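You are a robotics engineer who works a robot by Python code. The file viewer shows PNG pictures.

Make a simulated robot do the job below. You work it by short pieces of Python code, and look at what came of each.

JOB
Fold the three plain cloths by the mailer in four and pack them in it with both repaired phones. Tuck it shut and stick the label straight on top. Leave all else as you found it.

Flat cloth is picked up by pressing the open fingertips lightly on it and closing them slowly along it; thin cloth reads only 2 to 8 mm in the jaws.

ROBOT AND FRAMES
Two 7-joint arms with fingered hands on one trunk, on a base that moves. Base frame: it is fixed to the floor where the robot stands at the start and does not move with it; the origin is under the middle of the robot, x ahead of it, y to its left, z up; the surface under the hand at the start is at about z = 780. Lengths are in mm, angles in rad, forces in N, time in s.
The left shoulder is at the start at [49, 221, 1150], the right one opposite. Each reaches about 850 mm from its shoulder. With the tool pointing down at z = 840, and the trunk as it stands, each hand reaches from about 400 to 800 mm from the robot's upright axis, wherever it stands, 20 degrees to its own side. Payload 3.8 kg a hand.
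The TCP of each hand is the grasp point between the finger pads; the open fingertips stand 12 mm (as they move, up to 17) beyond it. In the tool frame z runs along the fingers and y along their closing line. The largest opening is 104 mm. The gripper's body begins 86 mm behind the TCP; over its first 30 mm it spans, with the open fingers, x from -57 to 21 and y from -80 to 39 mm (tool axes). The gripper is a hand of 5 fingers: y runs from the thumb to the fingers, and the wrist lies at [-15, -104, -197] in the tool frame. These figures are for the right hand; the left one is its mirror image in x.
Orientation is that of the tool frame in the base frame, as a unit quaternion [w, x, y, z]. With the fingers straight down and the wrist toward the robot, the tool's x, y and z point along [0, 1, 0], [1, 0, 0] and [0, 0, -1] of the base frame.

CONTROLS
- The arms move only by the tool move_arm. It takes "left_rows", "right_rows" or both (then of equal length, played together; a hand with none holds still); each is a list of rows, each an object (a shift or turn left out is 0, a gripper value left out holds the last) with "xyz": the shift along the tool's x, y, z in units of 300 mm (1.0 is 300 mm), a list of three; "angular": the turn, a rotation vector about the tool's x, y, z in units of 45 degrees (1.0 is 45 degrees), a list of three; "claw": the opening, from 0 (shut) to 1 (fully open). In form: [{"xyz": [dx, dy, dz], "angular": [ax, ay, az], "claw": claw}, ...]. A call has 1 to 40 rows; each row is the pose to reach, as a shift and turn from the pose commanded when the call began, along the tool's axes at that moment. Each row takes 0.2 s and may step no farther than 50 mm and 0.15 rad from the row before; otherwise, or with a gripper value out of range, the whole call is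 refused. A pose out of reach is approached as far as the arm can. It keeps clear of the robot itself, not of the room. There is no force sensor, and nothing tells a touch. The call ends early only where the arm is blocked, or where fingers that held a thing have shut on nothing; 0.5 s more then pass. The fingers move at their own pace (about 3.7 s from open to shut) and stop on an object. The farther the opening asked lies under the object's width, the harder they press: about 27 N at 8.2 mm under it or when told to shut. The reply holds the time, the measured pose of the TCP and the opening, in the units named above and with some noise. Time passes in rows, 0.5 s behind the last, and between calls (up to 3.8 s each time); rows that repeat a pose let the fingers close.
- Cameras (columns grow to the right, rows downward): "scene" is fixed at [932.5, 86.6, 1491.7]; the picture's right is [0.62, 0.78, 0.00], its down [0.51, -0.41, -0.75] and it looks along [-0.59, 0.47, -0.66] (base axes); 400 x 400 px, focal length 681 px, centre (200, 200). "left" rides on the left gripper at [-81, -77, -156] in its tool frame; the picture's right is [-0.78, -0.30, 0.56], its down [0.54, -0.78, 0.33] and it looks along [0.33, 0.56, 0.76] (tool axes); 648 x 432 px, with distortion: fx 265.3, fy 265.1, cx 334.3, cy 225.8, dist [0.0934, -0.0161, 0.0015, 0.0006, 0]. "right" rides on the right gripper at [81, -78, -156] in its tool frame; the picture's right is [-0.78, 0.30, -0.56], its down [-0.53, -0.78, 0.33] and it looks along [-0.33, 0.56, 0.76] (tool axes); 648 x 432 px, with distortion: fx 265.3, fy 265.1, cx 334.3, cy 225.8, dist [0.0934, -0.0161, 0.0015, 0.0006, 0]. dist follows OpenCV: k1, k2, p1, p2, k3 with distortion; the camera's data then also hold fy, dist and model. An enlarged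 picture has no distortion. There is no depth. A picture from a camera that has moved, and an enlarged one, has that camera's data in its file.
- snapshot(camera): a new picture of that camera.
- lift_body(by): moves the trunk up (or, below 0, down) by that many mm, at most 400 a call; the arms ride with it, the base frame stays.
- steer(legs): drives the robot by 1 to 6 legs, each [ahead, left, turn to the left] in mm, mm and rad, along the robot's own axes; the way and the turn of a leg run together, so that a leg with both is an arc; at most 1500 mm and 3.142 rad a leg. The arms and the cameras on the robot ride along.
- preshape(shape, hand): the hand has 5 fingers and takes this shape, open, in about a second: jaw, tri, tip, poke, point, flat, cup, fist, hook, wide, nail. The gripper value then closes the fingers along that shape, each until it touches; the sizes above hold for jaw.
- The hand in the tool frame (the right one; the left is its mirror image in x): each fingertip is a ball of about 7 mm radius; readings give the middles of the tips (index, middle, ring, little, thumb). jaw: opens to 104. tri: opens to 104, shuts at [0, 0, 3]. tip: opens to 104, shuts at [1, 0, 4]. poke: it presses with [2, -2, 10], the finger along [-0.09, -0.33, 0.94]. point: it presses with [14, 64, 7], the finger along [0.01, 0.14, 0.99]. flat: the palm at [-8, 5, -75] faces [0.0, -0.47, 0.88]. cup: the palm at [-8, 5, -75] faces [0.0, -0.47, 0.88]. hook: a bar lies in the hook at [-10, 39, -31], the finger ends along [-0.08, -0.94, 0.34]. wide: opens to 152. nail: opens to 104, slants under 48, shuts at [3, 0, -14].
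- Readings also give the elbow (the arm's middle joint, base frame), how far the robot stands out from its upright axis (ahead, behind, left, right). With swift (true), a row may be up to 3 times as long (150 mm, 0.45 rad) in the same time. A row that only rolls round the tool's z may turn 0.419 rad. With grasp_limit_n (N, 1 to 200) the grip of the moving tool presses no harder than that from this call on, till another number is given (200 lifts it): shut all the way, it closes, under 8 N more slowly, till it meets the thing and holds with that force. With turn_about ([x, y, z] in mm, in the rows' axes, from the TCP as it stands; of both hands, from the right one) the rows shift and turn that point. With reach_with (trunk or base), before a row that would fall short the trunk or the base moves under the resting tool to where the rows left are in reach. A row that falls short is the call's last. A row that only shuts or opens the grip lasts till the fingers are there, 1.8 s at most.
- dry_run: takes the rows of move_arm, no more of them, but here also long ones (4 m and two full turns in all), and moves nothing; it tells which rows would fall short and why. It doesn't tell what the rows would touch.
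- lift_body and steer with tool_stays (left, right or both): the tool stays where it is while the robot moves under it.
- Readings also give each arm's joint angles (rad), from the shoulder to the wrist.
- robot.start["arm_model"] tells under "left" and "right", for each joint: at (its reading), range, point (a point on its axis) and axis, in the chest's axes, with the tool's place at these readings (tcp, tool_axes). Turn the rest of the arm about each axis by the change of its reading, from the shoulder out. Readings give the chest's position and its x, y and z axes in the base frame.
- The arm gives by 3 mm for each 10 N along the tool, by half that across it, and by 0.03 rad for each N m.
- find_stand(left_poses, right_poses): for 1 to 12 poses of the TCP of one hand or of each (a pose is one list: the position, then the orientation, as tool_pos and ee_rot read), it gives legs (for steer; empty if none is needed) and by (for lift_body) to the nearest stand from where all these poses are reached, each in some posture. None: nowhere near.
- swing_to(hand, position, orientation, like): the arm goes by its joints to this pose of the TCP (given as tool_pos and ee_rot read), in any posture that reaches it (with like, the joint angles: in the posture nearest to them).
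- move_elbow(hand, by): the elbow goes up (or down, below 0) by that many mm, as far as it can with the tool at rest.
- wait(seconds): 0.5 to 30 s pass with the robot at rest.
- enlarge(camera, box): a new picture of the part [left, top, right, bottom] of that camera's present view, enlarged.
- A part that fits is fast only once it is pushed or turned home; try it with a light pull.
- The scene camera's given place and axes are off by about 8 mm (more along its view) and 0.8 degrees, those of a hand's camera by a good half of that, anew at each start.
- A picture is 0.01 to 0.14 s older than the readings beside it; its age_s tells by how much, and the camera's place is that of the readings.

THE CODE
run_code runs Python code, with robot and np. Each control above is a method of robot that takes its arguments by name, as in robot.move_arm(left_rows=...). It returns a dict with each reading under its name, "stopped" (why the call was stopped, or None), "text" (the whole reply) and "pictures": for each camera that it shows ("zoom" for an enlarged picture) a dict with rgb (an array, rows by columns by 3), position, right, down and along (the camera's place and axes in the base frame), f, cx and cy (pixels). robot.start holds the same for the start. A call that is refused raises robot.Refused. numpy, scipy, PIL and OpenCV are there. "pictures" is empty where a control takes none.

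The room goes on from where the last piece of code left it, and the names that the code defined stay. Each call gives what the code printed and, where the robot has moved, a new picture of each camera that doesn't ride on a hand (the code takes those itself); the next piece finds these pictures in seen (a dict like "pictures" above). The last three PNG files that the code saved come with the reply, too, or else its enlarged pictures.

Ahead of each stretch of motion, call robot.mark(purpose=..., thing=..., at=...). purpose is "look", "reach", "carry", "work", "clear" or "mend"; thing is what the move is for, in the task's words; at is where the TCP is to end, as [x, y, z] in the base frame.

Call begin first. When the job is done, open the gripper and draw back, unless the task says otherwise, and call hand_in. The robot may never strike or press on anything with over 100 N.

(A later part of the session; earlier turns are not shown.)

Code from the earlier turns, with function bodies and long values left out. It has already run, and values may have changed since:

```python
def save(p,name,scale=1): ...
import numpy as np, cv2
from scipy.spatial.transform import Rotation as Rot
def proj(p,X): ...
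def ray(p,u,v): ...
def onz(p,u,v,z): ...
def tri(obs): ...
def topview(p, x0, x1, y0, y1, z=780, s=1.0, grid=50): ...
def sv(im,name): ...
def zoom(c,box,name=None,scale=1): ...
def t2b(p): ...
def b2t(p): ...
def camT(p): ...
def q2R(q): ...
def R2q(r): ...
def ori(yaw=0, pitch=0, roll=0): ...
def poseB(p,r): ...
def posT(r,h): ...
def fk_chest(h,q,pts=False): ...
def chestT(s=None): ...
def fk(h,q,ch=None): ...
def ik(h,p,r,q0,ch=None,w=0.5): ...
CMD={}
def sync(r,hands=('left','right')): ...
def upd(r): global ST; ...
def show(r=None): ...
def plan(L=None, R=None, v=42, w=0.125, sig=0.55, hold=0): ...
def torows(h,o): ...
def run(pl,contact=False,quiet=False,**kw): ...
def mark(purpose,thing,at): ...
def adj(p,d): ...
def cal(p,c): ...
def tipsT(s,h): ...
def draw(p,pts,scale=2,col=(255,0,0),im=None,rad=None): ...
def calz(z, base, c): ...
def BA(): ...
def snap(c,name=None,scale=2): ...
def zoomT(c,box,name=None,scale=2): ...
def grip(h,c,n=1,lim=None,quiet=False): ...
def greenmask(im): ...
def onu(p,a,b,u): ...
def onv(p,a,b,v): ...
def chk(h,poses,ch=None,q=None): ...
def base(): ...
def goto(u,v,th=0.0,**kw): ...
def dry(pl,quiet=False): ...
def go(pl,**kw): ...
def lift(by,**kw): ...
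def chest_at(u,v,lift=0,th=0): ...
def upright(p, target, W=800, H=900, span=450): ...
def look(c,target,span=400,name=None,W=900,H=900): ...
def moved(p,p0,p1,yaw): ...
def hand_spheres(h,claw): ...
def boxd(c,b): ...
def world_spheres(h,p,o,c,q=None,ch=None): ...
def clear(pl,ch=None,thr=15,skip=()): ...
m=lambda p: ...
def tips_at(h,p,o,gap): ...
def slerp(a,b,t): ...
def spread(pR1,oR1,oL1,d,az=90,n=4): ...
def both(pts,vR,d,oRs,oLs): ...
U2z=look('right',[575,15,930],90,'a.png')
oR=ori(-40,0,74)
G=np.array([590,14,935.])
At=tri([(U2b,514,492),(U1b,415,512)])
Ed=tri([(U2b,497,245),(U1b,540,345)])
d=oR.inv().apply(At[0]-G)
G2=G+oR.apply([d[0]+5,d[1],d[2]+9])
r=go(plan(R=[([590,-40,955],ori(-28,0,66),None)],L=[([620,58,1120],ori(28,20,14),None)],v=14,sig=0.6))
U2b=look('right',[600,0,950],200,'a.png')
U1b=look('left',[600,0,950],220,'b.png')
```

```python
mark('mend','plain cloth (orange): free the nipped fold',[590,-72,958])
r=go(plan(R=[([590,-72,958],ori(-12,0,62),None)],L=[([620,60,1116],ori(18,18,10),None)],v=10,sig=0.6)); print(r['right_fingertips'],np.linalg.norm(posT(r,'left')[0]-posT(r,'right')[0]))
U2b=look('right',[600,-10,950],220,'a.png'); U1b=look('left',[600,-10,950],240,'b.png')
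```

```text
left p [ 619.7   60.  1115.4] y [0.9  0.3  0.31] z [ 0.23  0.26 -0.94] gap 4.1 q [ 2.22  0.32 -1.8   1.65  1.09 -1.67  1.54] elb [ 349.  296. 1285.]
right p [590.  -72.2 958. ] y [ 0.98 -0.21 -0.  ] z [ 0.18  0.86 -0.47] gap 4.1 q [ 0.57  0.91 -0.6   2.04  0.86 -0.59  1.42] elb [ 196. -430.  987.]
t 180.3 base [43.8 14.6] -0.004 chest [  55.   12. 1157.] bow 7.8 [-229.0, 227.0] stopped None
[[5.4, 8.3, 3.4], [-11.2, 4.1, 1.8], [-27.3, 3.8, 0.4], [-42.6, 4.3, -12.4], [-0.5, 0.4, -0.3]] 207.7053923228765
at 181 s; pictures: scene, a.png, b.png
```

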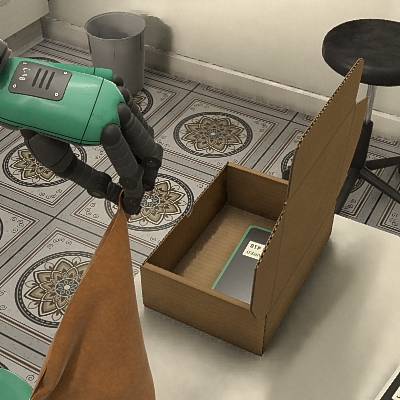

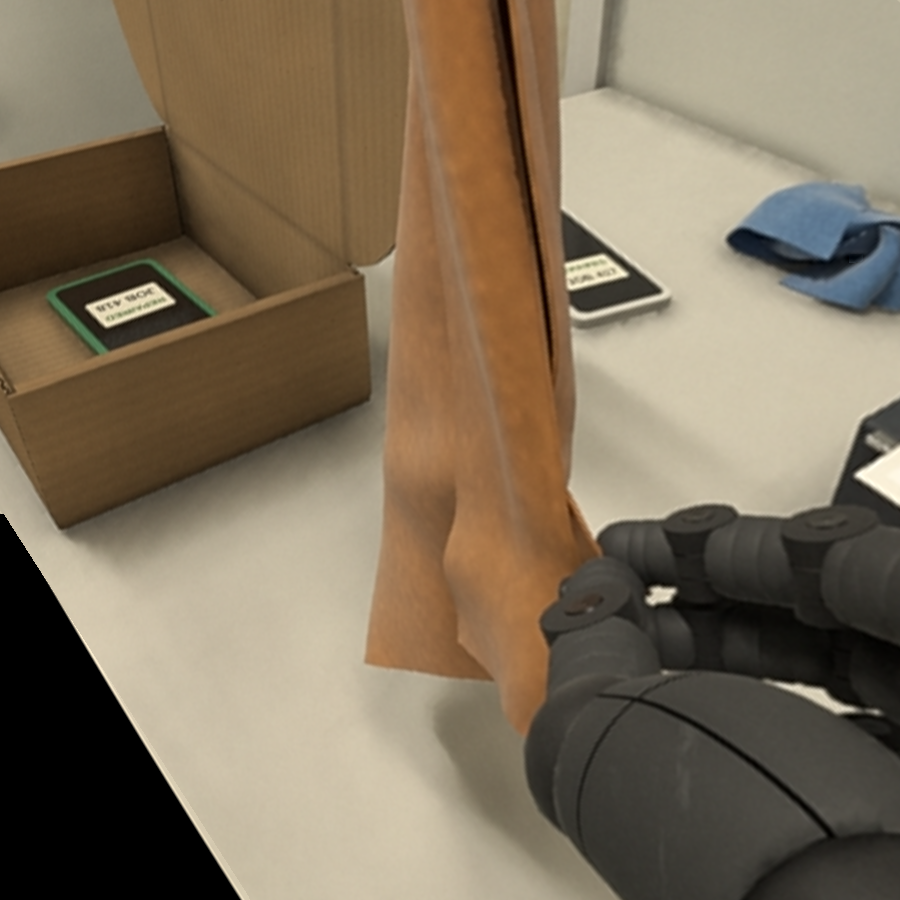

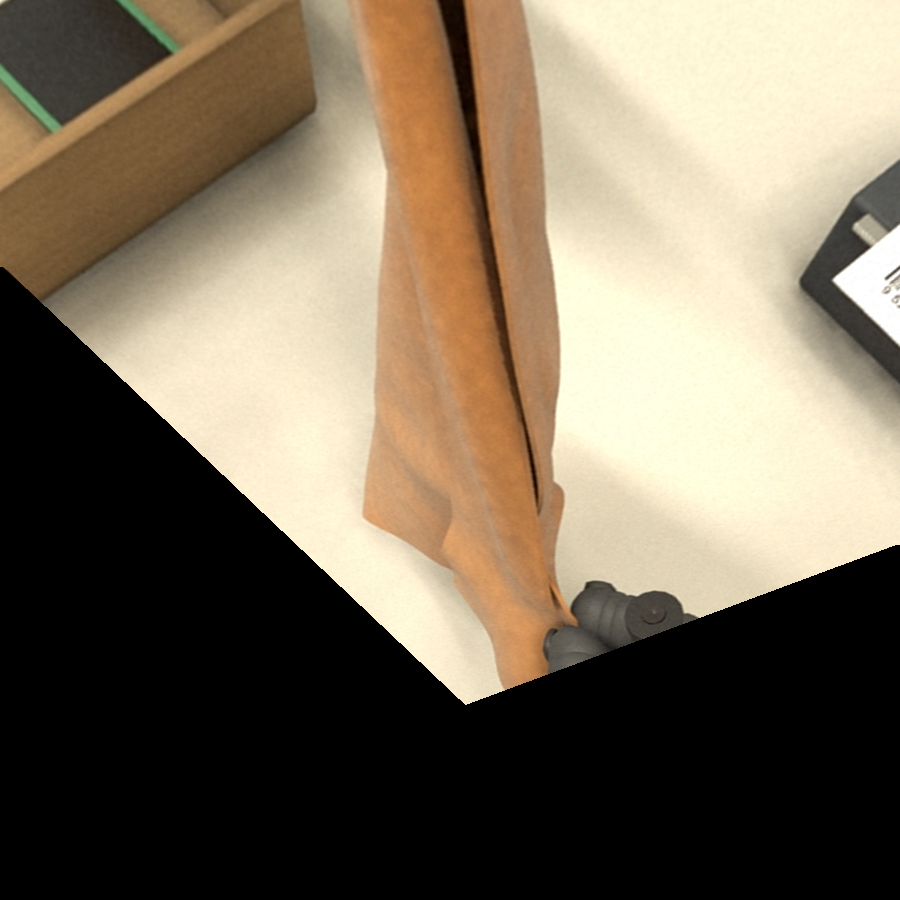

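```python
r=run(plan(R=[(None,None,None,1),([590,-86,956],ori(-8,0,60),None)],v=6,sig=0.5),grasp_limit_n=2); print(r['right_fingertips'],np.linalg.norm(posT(r,'left')[0]-posT(r,'right')[0]))
U2b=look('right',[600,-10,950],220,'a.png'); U1b=look('left',[600,-10,950],240,'b.png')
```

```text
left p [ 620.2   59.8 1116.1] y [0.91 0.29 0.31] z [ 0.23  0.26 -0.94] gap 4.1 q [ 2.22  0.32 -1.8   1.65  1.09 -1.66  1.54] elb [ 348.  296. 1285.]
right p [589.8 -85.6 956. ] y [ 0.99 -0.14  0.  ] z [ 0.12  0.86 -0.5 ] gap 1.5 q [ 0.64  0.98 -0.65  2.    1.08 -0.56  1.23] elb [ 198. -442. 1007.]
t 182.5 base [43.8 14.6] -0.004 chest [  55.   12. 1157.] bow 7.8 [-229.0, 227.0] stopped None
[[6.2, 7.1, 4.0], [-11.4, 7.1, 2.6], [-28.2, 3.2, -0.1], [-42.2, 4.1, -11.7], [-0.1, -6.2, 1.5]] 218.3816384222812
at 184 s; pictures: scene, a.png, b.png
```

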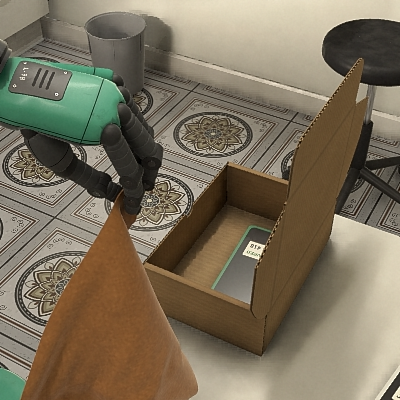

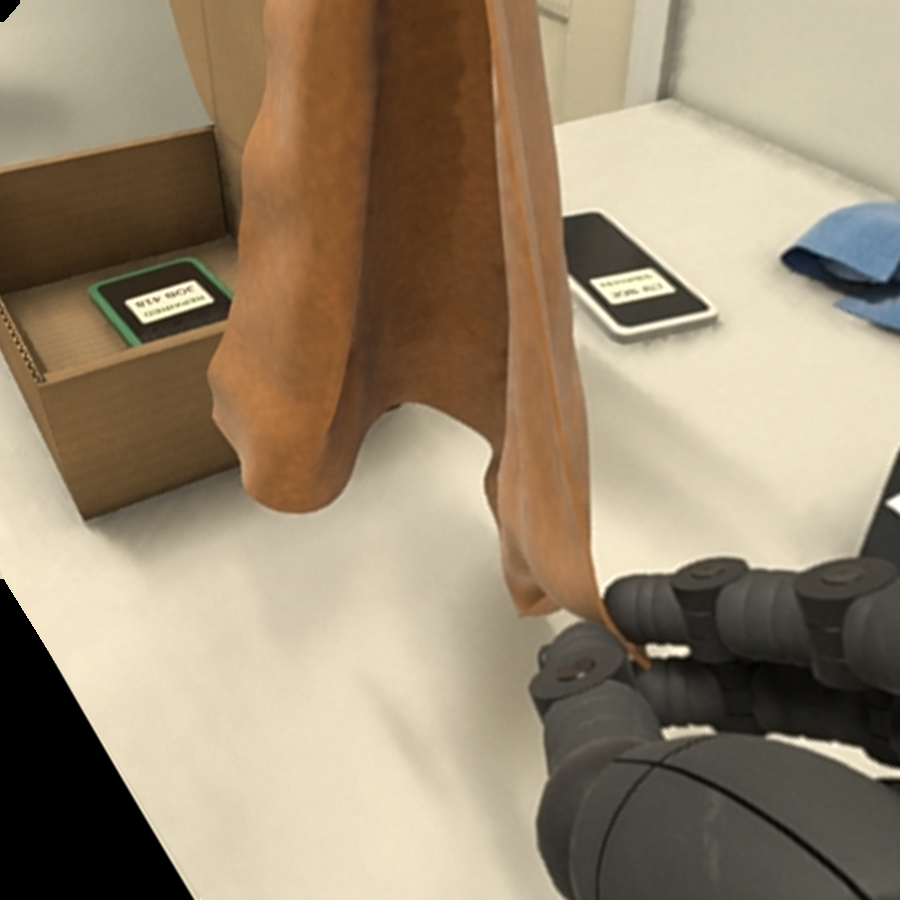

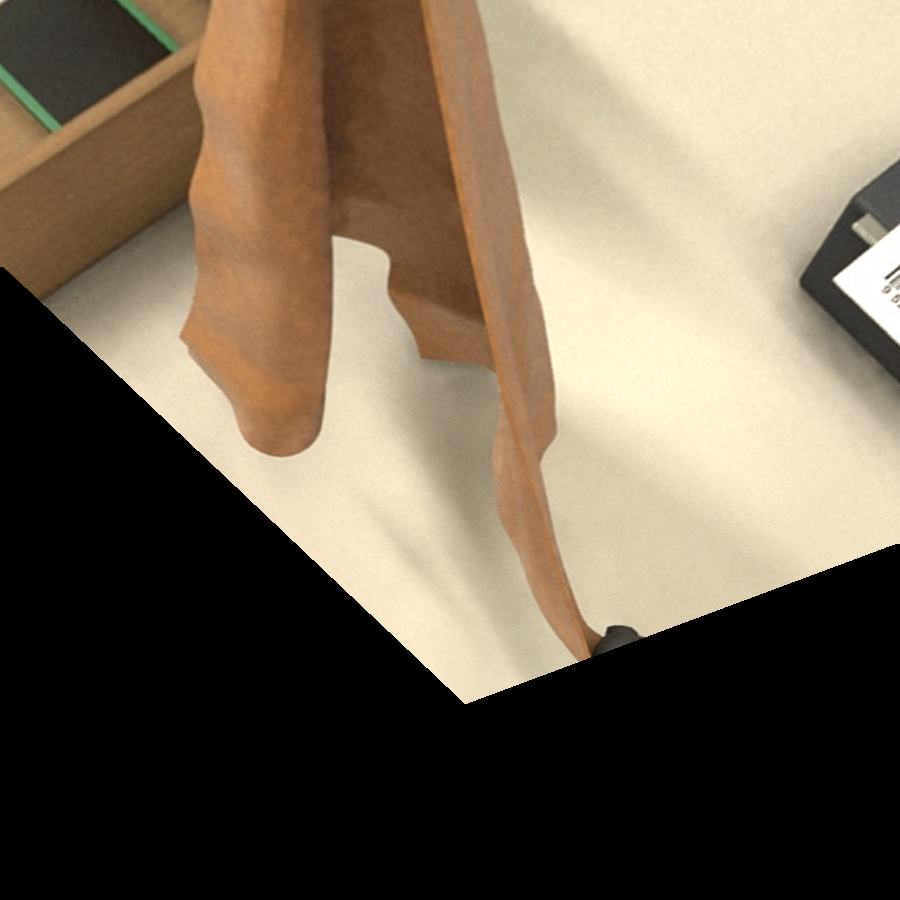

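```python
def spreadL(pL1,oL1,oR1,d,n=3):
    pR,oRc=CMD['right']; pL,oLc=CMD['left']; e0=pR-pL; d0=np.linalg.norm(e0); e0=e0/d0
    e1=np.array([0,-1.,0]); ax=np.cross(e0,e1); an=np.arctan2(np.linalg.norm(ax),e0@e1); ax/=np.linalg.norm(ax)
    Lw=[];Rw=[]
    for i in range(1,n+1):
        t=i/n; p=pL+(np.array(pL1)-pL)*t; dd=d if i==n else min(d,d0)-4
        Lw.append((p,slerp(oLc,oL1,t),None)); Rw.append((p+dd*Rot.from_rotvec(ax*an*t).apply(e0),slerp(oRc,oR1,t),None))
    return Lw,Rw
Lw,Rw=spreadL([462,68,1050],ori(-14,14,-8),ori(14,14,18),217)
pl=plan(L=[(None,None,None,1)]+Lw,R=[(None,None,None,1)]+Rw,v=22,sig=0.7)
ok=dry(pl); bad=clear(pl,thr=8)
if ok and not bad:
    mark('work','plain cloth (orange): spread',[462,-149,1050])
    r=run(pl,grasp_limit_n=12); print(r['right_fingertips'],r['left_fingertips'])
    a=snap('left','a.png'); b=snap('right','b.png')
```

```text
dry 12 rows: every row is in reach
clearance (mm,row,sphere): ok
left p [ 461.9   68.3 1050.3] y [ 0.94 -0.24  0.24] z [ 0.2  -0.19 -0.96] gap 2.2 q [ 2.13  1.03 -1.72  2.49  1.02 -1.15  1.44] elb [ 259.  467. 1219.]
right p [ 462.5 -149.4 1049.2] y [0.94 0.23 0.24] z [ 0.15  0.36 -0.92] gap 0.0 q [ 0.78  1.56 -0.44  2.49  1.32 -0.85  0.89] elb [ 123. -501. 1154.]
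t 190.9 base [43.8 14.6] -0.004 chest [  55.   12. 1157.] bow 7.8 [-229.0, 227.0] stopped None
[[6.2, 7.1, 4.0], [-11.1, 4.0, 2.9], [-29.0, 2.2, -0.5], [-41.8, 2.9, -12.7], [-1.2, -2.4, 1.2]] [[-6.9, 9.2, 5.4], [11.8, 8.4, 4.0], [26.8, 2.3, 0.4], [41.8, 3.7, -12.6], [2.6, -1.4, 0.4]]
at 192 s; pictures: scene, a.png, b.png
```

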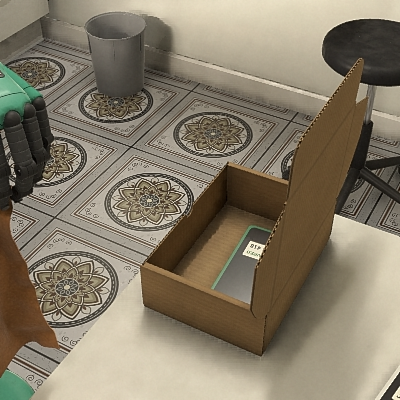

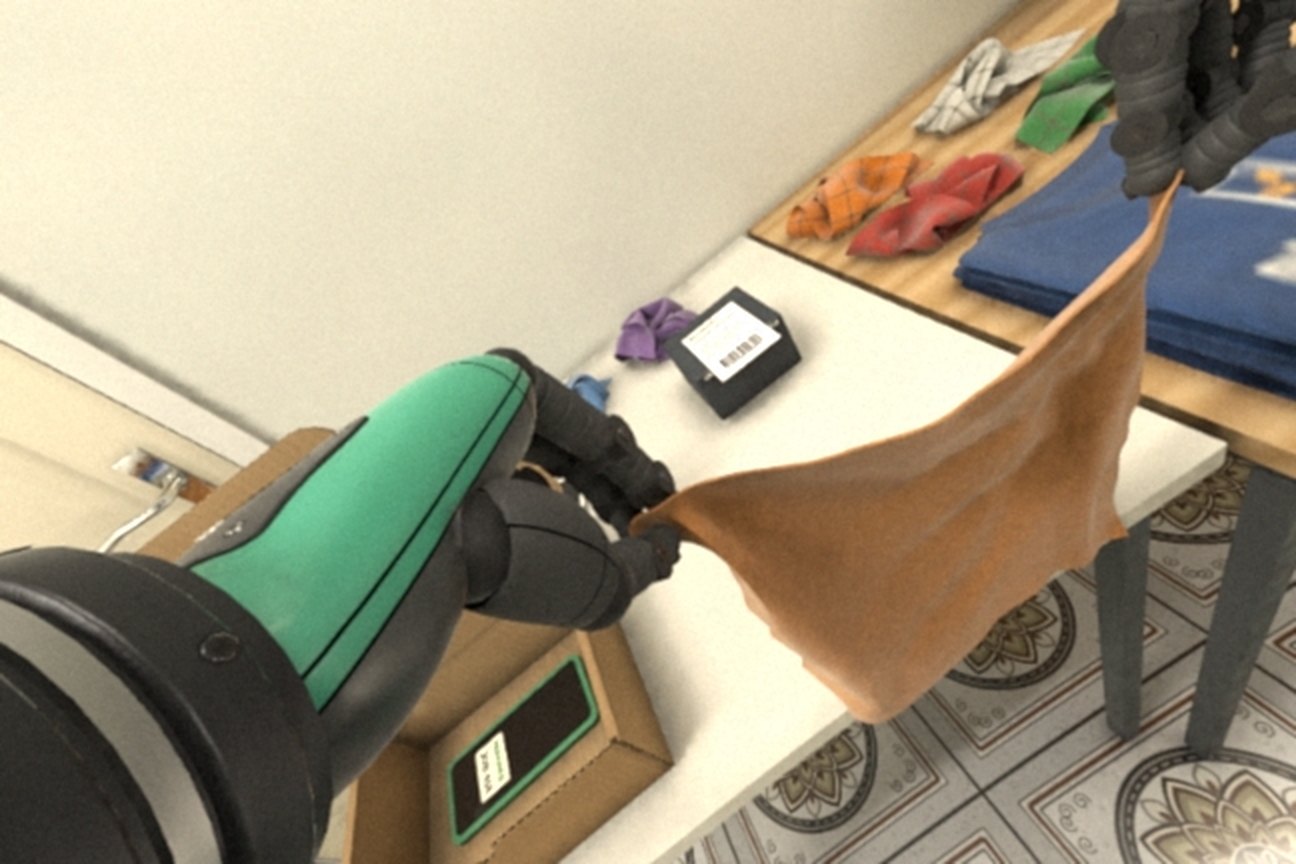

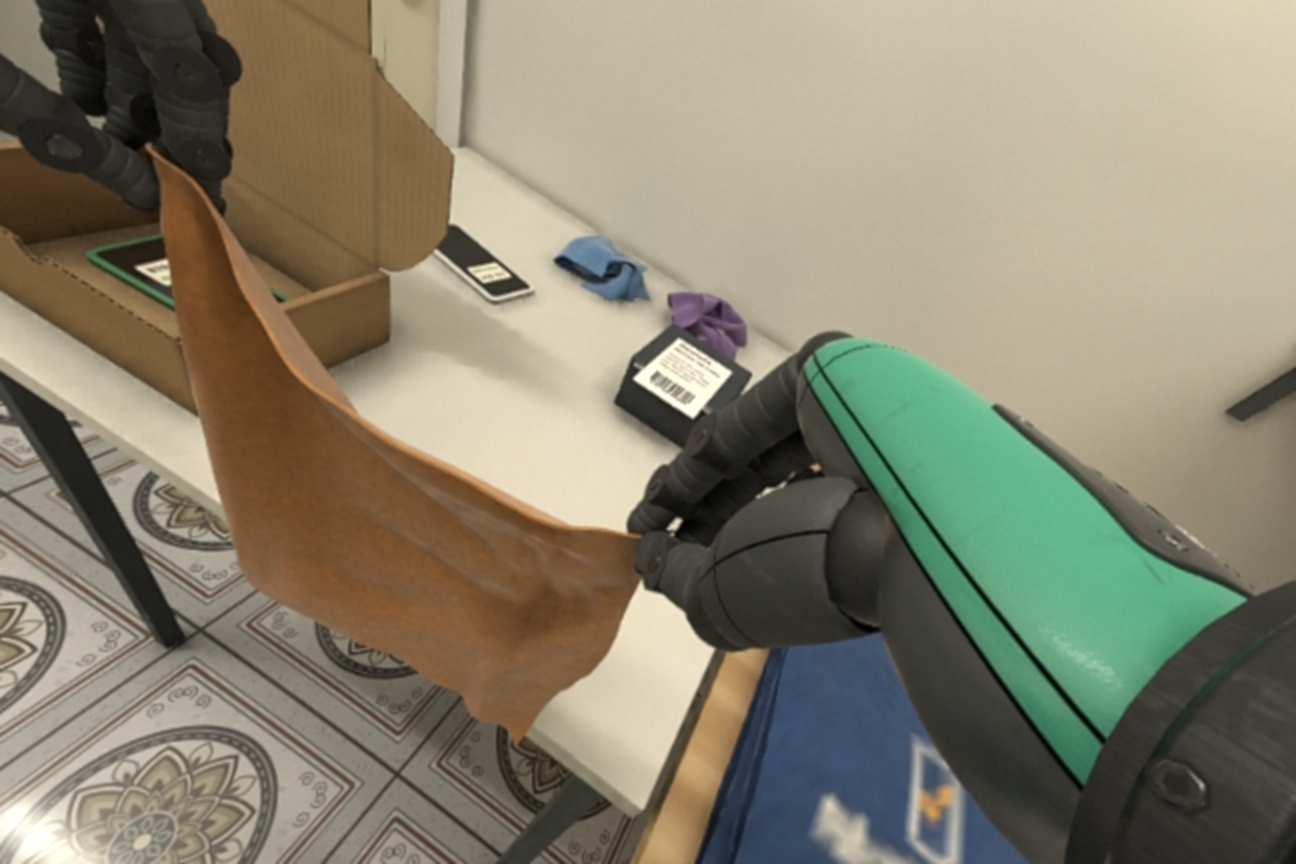

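```python
pl=plan(L=[([462,74,1035],ori(-8,8,-4),None)],R=[([462,-153,1035],ori(12,8,14),None)],v=10,sig=0.6)
mark('work','plain cloth (orange): spread',[462,-153,1035])
r=go(pl)
a=snap('left','a.png'); b=snap('right','b.png'); U3=look('scene',[470,40,900],300,'c.png')
```

```text
left p [ 461.9   74.4 1034.5] y [ 0.98 -0.14  0.14] z [ 0.13 -0.08 -0.99] gap 1.9 q [ 2.16  0.91 -1.76  2.43  1.1  -1.29  1.51] elb [ 280.  444. 1235.]
right p [ 462.2 -152.8 1034.7] y [0.97 0.2  0.14] z [ 0.09  0.27 -0.96] gap 0.0 q [ 0.84  1.38 -0.46  2.47  1.25 -1.12  0.92] elb [ 156. -494. 1117.]
t 193.7 base [43.8 14.6] -0.004 chest [  55.   12. 1157.] bow 7.8 [-229.0, 227.0] stopped None
at 195 s; pictures: scene, a.png, b.png, c.png
```

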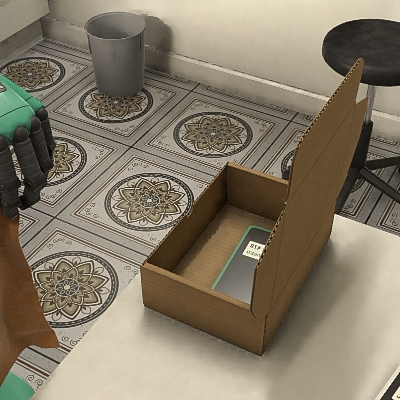

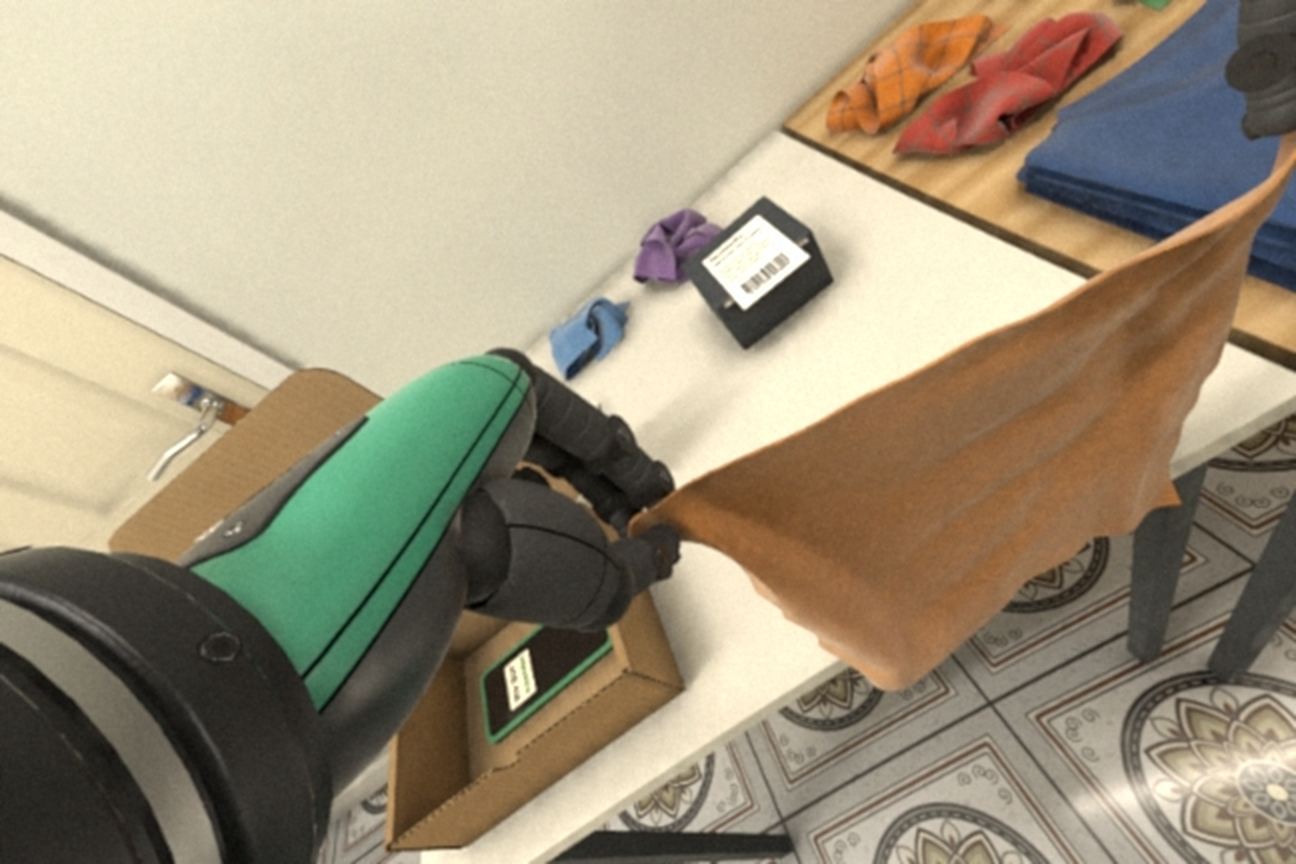

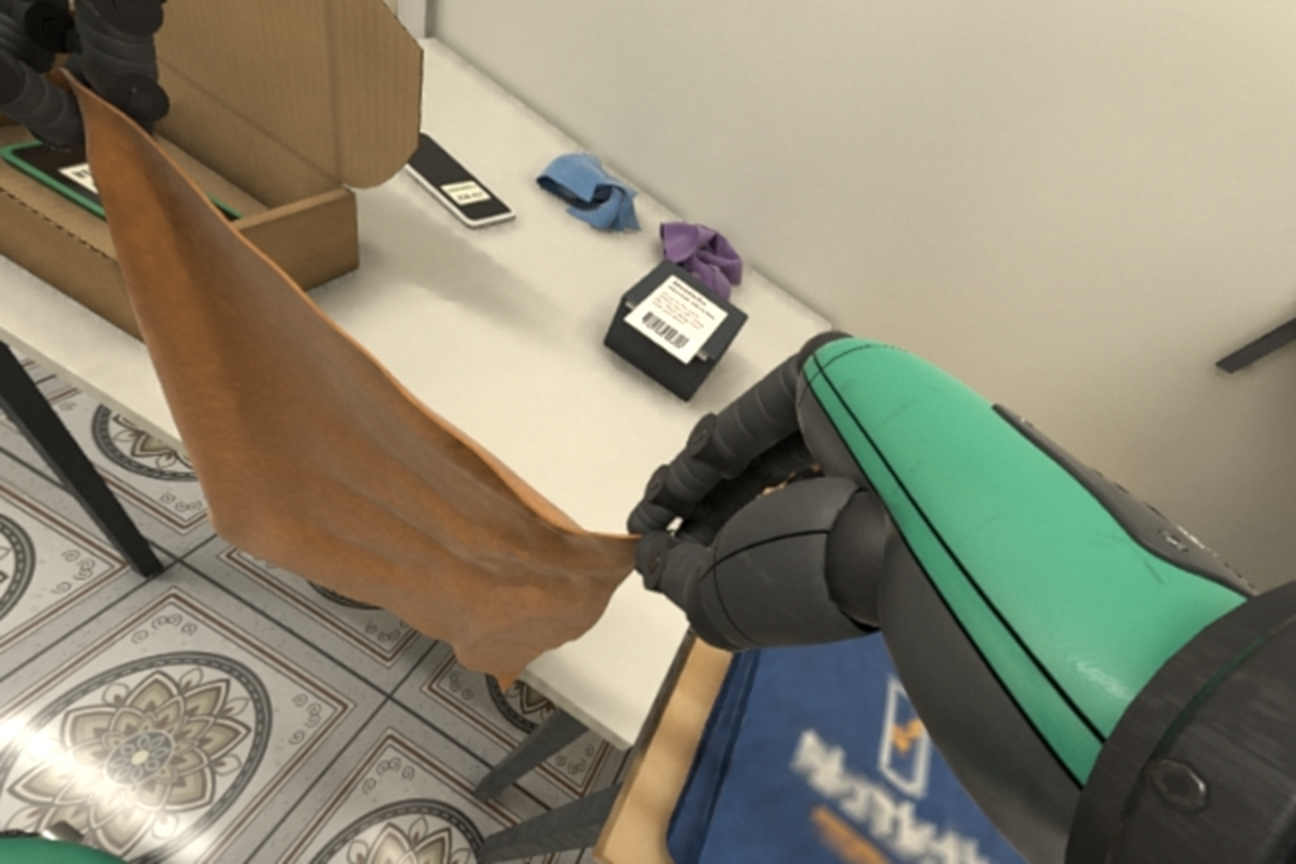

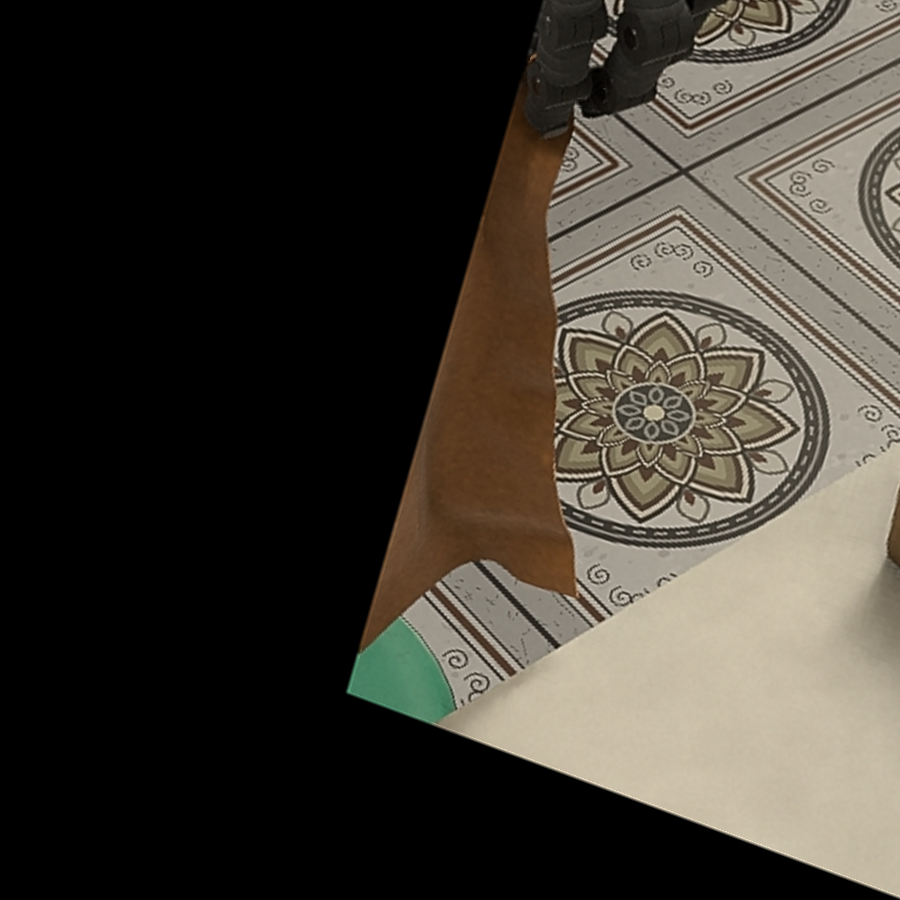

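```python
pts=[(447,990),(447,900),(480,850),(540,832),(640,830),(738,830),(705,864),(640,886)]
oRs=[ori(12,8,12),ori(12,4,10),ori(10,2,8),ori(10,2,6)]
oLs=[ori(-8,8,-2),ori(-8,4,0),ori(-8,2,0),ori(-8,2,0)]
Lw,Rw=both(pts,-163,230,oRs,oLs)
pl=plan(L=Lw,R=Rw,v=[24,26,22,22,22,20,18,18],sig=0.6)
ok=dry(pl); bad=clear(pl,thr=5)
if ok and not bad:
    mark('work','plain cloth (orange): first fold',[640,-163,888])
    r=run(pl)
    a=snap('left','a.png'); b=snap('right','b.png')
    sv(np.hstack([topview(a,470,730,-220,120,782,1.9,25),topview(b,470,730,-220,120,784,1.9,25)]),'c.png')
```

```text
dry 29 rows: right hand would fall short: row 3, 4 (row 3: joint 4 at its end (1 is at the shoulder); short by 21.0 mm and 0.017 rad; another posture of the arm reaches the last pose; with reach_with the robot looks for a place from which the rows are in reach)
clearance (mm,row,sphere): ok
at 195 s; pictures: scene
```

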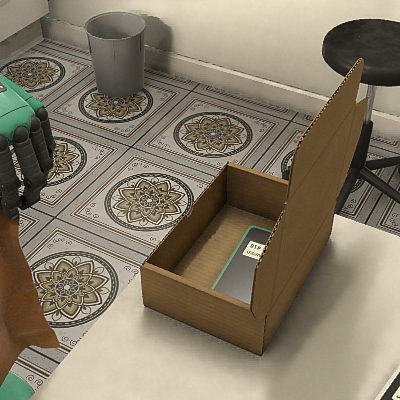

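```python
pts=[(455,1000),(450,900),(480,850),(540,832),(640,830),(738,830),(705,864),(640,886)]
oRs=[ori(20,0,22),ori(18,0,18),ori(14,0,14),ori(10,2,8)]
oLs=[ori(-10,2,-4),ori(-8,2,-2),ori(-8,2,0),ori(-8,2,0)]
Lw,Rw=both(pts,-163,230,oRs,oLs)
pl=plan(L=Lw,R=Rw,v=[20,26,22,22,22,20,18,18],sig=0.6)
ok=dry(pl); bad=clear(pl,thr=5)
if ok and not bad:
    mark('work','plain cloth (orange): first fold',[640,-163,888])
    r=run(pl)
    a=snap('left','a.png'); b=snap('right','b.png')
    sv(np.hstack([topview(a,470,730,-220,120,782,1.9,25),topview(b,470,730,-220,120,784,1.9,25)]),'c.png')
```

```text
dry 30 rows: every row is in reach
clearance (mm,row,sphere): ok
left p [639.7  66.9 886.1] y [ 0.99 -0.14  0.03] z [ 0.03 -0.01 -1.  ] gap 1.9 q [ 1.87  0.54 -1.98  1.66  1.   -0.92  1.28] elb [ 359.  358. 1184.]
right p [ 640.2 -163.1  888. ] y [0.98 0.17 0.04] z [ 0.01  0.14 -0.99] gap 0.0 q [ 0.95  0.78 -0.79  1.72  0.86 -1.14  0.55] elb [ 267. -402. 1015.]
t 201.1 base [43.8 14.6] -0.004 chest [  55.   12. 1157.] bow 7.8 [-229.0, 227.0] stopped None
at 202 s; pictures: scene, a.png, b.png, c.png
```

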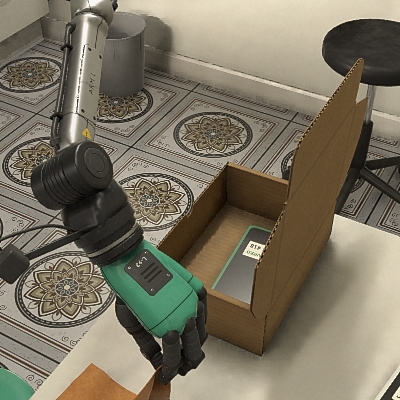

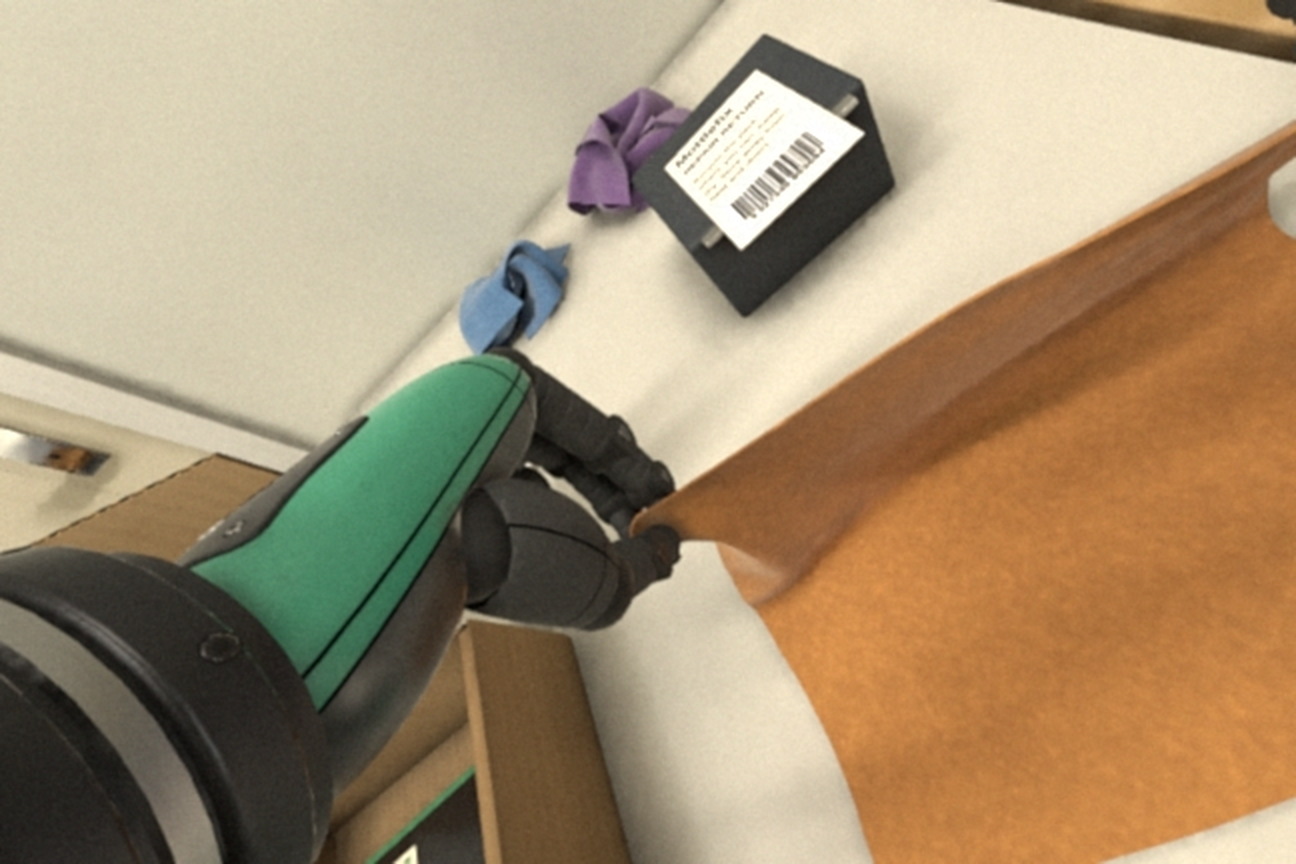

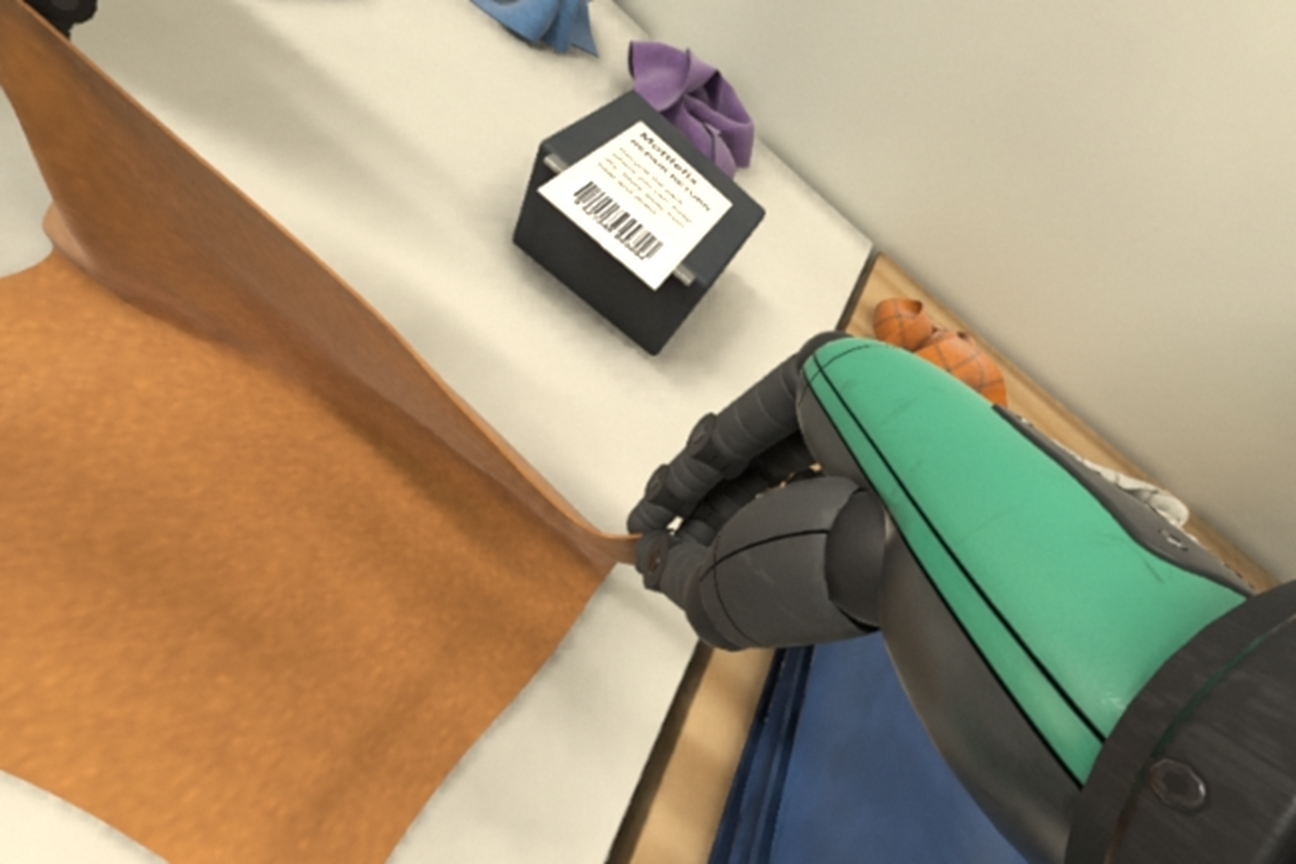

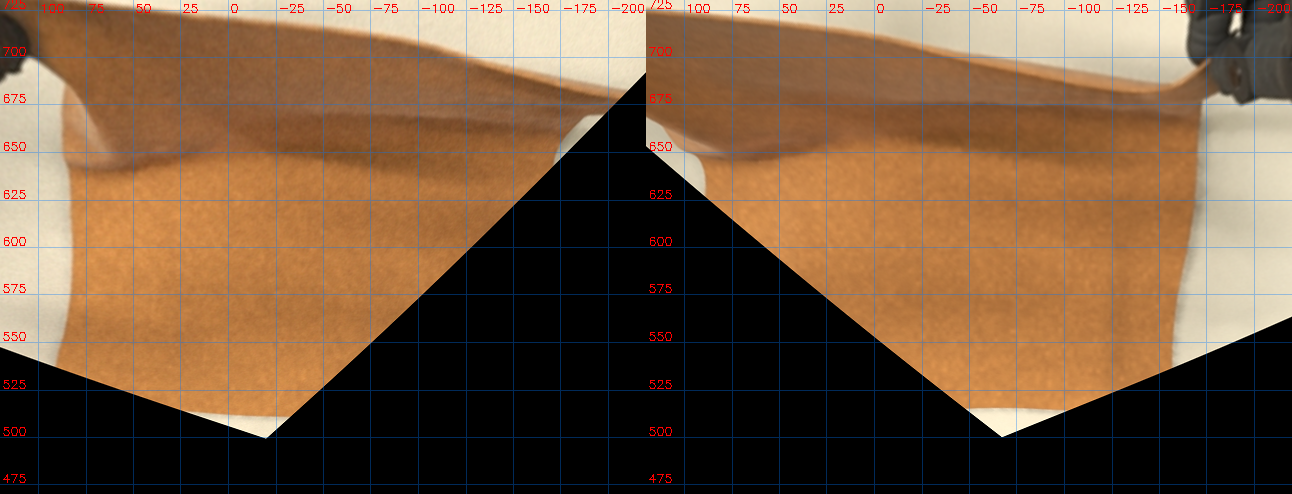

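```python
sc=snap('scene'); print(onz(sc,92,363,783))
Lw=[([585,74,868],ori(-8,10,0),None),([548,79,835],ori(-8,16,0),None),([533,80,812],ori(-8,20,0),None)]
Rw=[([580,-155,870],ori(10,10,8),None),([541,-150,837],ori(10,16,8),None),([526,-149,815],ori(10,20,8),None)]
pl=plan(L=Lw,R=Rw,v=18,sig=0.6)
ok=dry(pl); bad=clear(pl,thr=5)
if ok and not bad:
    mark('work','plain cloth (orange): first fold',[526,-149,815])
    r=run(pl)
    a=snap('left','a.png'); b=snap('right','b.png')
    sv(np.hstack([topview(a,470,730,-220,120,782,1.9,25),topview(b,470,730,-220,120,784,1.9,25)]),'c.png')
```

```text
[524.22  95.69 783.  ]
dry 10 rows: every row is in reach
clearance (mm,row,sphere): ok
left p [533.2  79.2 812.3] y [ 0.93 -0.13  0.35] z [ 0.34 -0.05 -0.94] gap 1.9 q [ 1.64  0.71 -2.13  2.13  0.07 -1.18  1.9 ] elb [ 332.  404. 1120.]
right p [ 525.7 -149.6  815.9] y [0.93 0.17 0.34] z [ 0.3   0.2  -0.93] gap 0.0 q [ 0.35  1.07 -0.73  2.2   0.16 -0.74  1.09] elb [ 147. -457. 1003.]
t 203.9 base [43.8 14.6] -0.004 chest [  55.   12. 1157.] bow 7.8 [-229.0, 227.0] stopped None
at 205 s; pictures: scene, a.png, b.png, c.png
```

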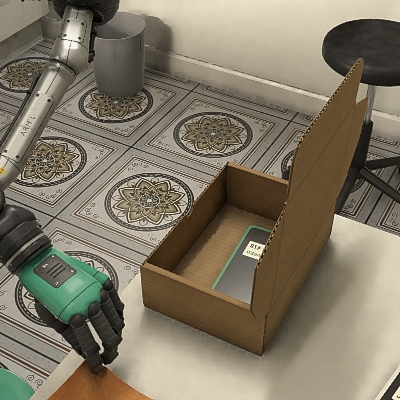

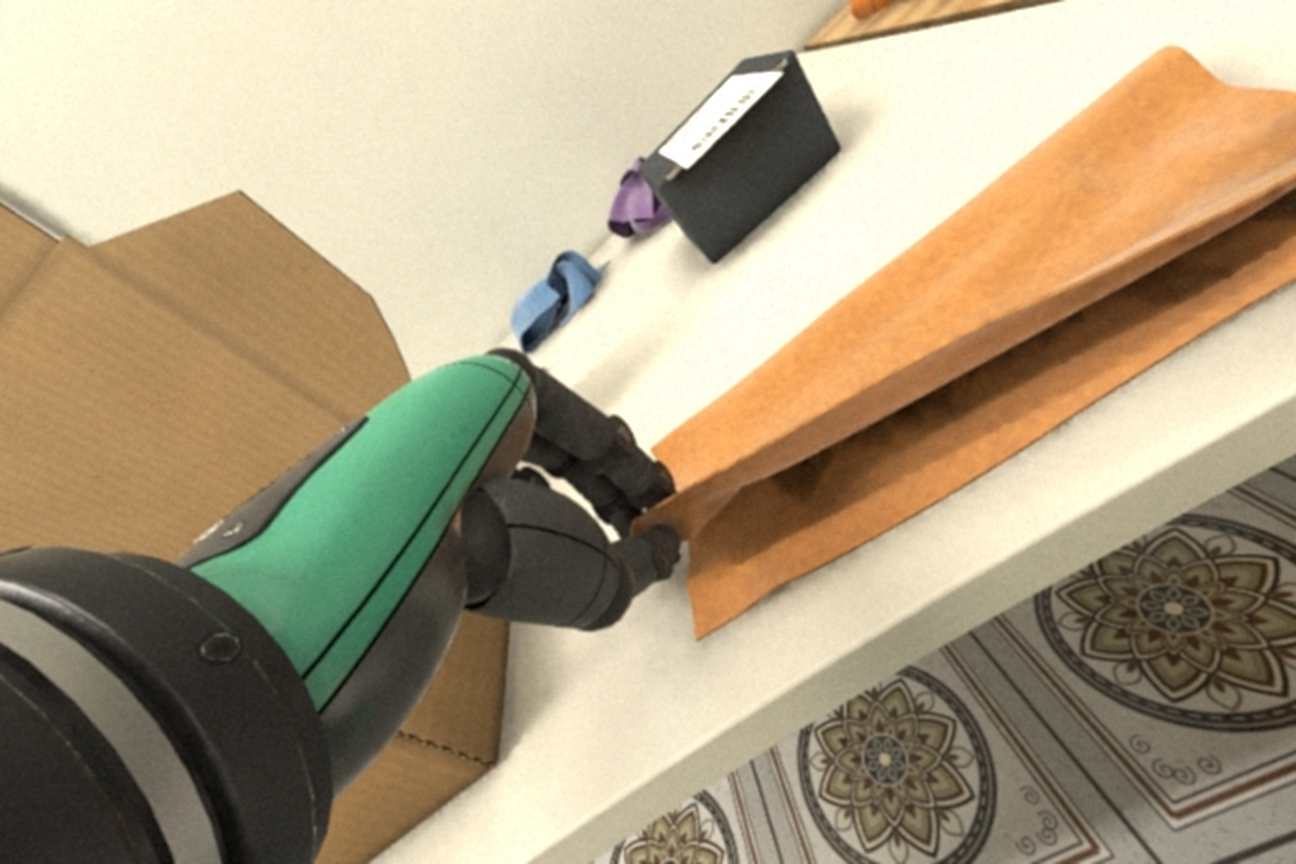

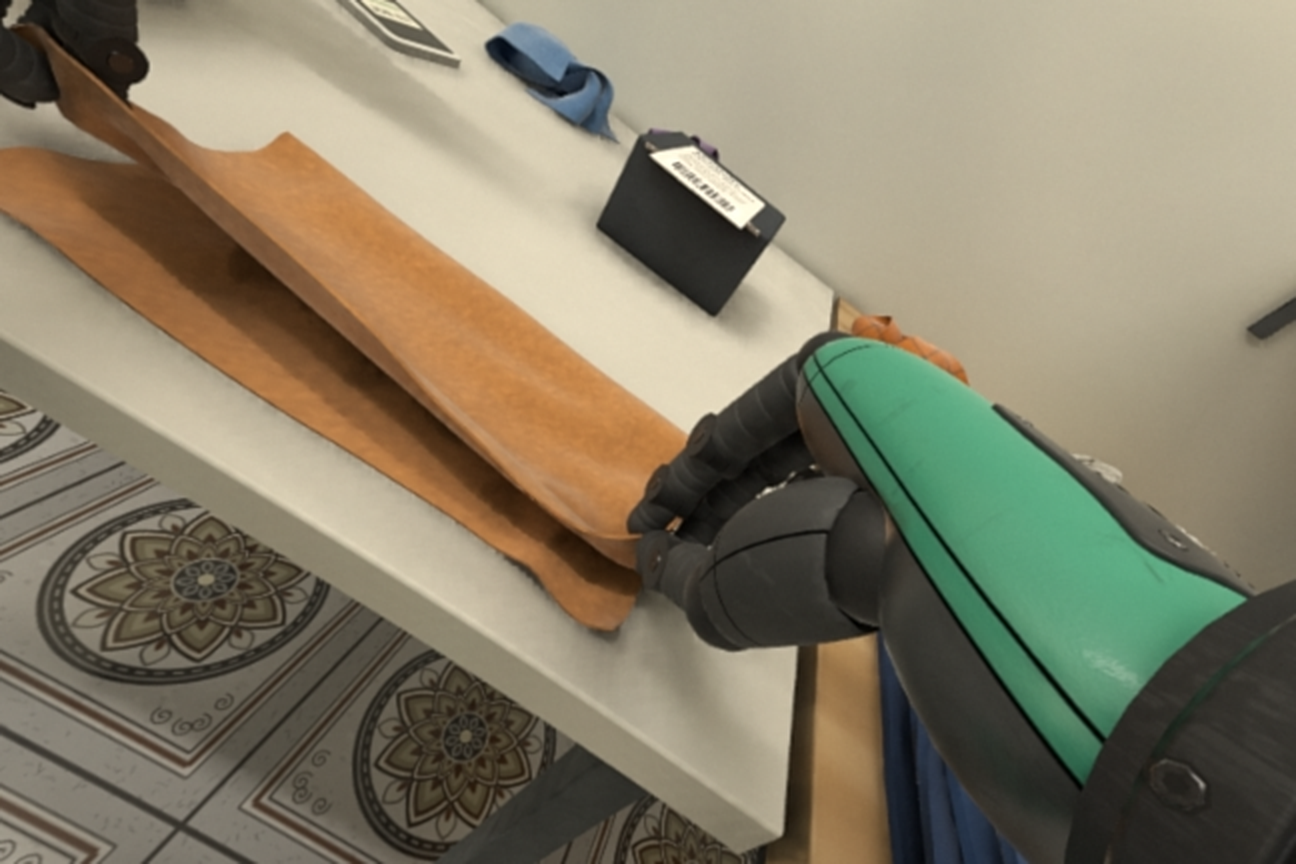

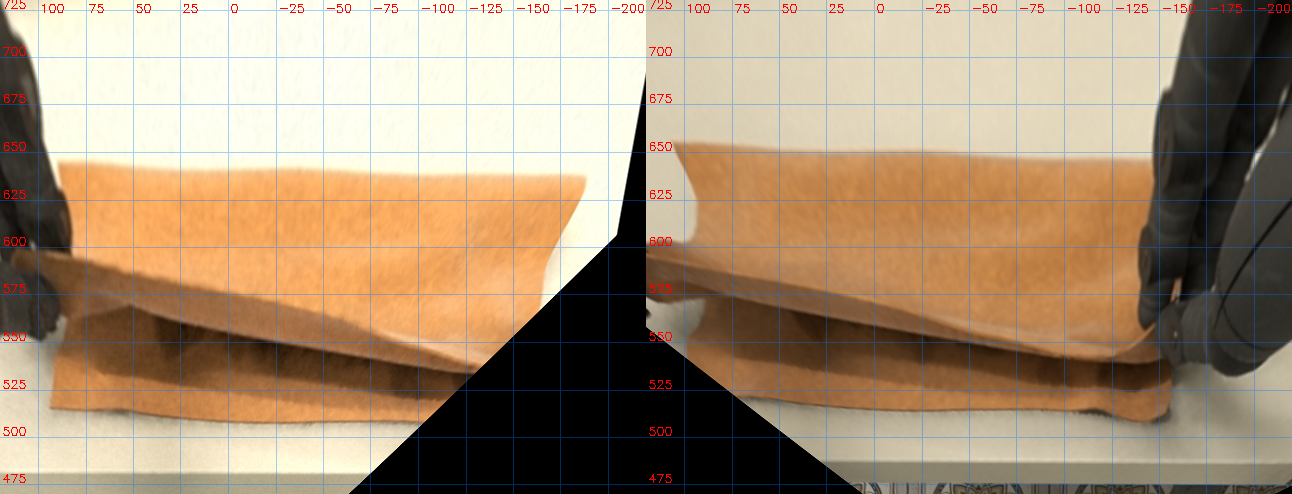

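```python
mark('clear','plain cloth (orange)',[575,-135,860])
Lw=[([530,81,805],None,None),([530,81,805],None,0.2,3),([519,86,810],None,0.26),([522,120,865],ori(-20,10,0),0.35),([540,170,915],ori(-45,4,0),0.5)]
Rw=[([523,-150,808],None,None),([523,-150,808],None,0.2,3),([513,-155,813],None,0.26),([535,-155,860],ori(40,8,4),0.4),([575,-140,870],ori(88,2,0),0.5)]
pl=plan(L=Lw,R=Rw,v=[10,10,12,24,28],sig=0.5)
ok=dry(pl); bad=clear(pl,thr=5)
if ok and not bad:
    r=run(pl)
    a=snap('left','a.png'); b=snap('right','b.png')
    sv(np.hstack([topview(a,470,730,-220,120,783,1.9,25),topview(b,470,730,-220,120,785,1.9,25)]),'c.png')
```

```text
dry 18 rows: every row is in reach
clearance (mm,row,sphere): ok
left p [540.3 170.2 915.8] y [ 0.71 -0.71  0.08] z [ 0.05 -0.06 -1.  ] gap 51.8 q [ 2.09  1.13 -2.14  2.04  1.52 -0.58  0.13] elb [ 238.  487. 1190.]
right p [ 574.5 -140.   870.1] y [0.04 1.   0.03] z [ 0.01  0.03 -1.  ] gap 51.1 q [ 1.13  0.78 -0.98  1.47  1.72 -1.31 -1.04] elb [ 290. -396. 1040.]
t 209.7 base [43.8 14.6] -0.004 chest [  55.   12. 1156.] bow 7.9 [-229.0, 227.0] stopped None
at 210 s; pictures: scene, a.png, b.png, c.png
```

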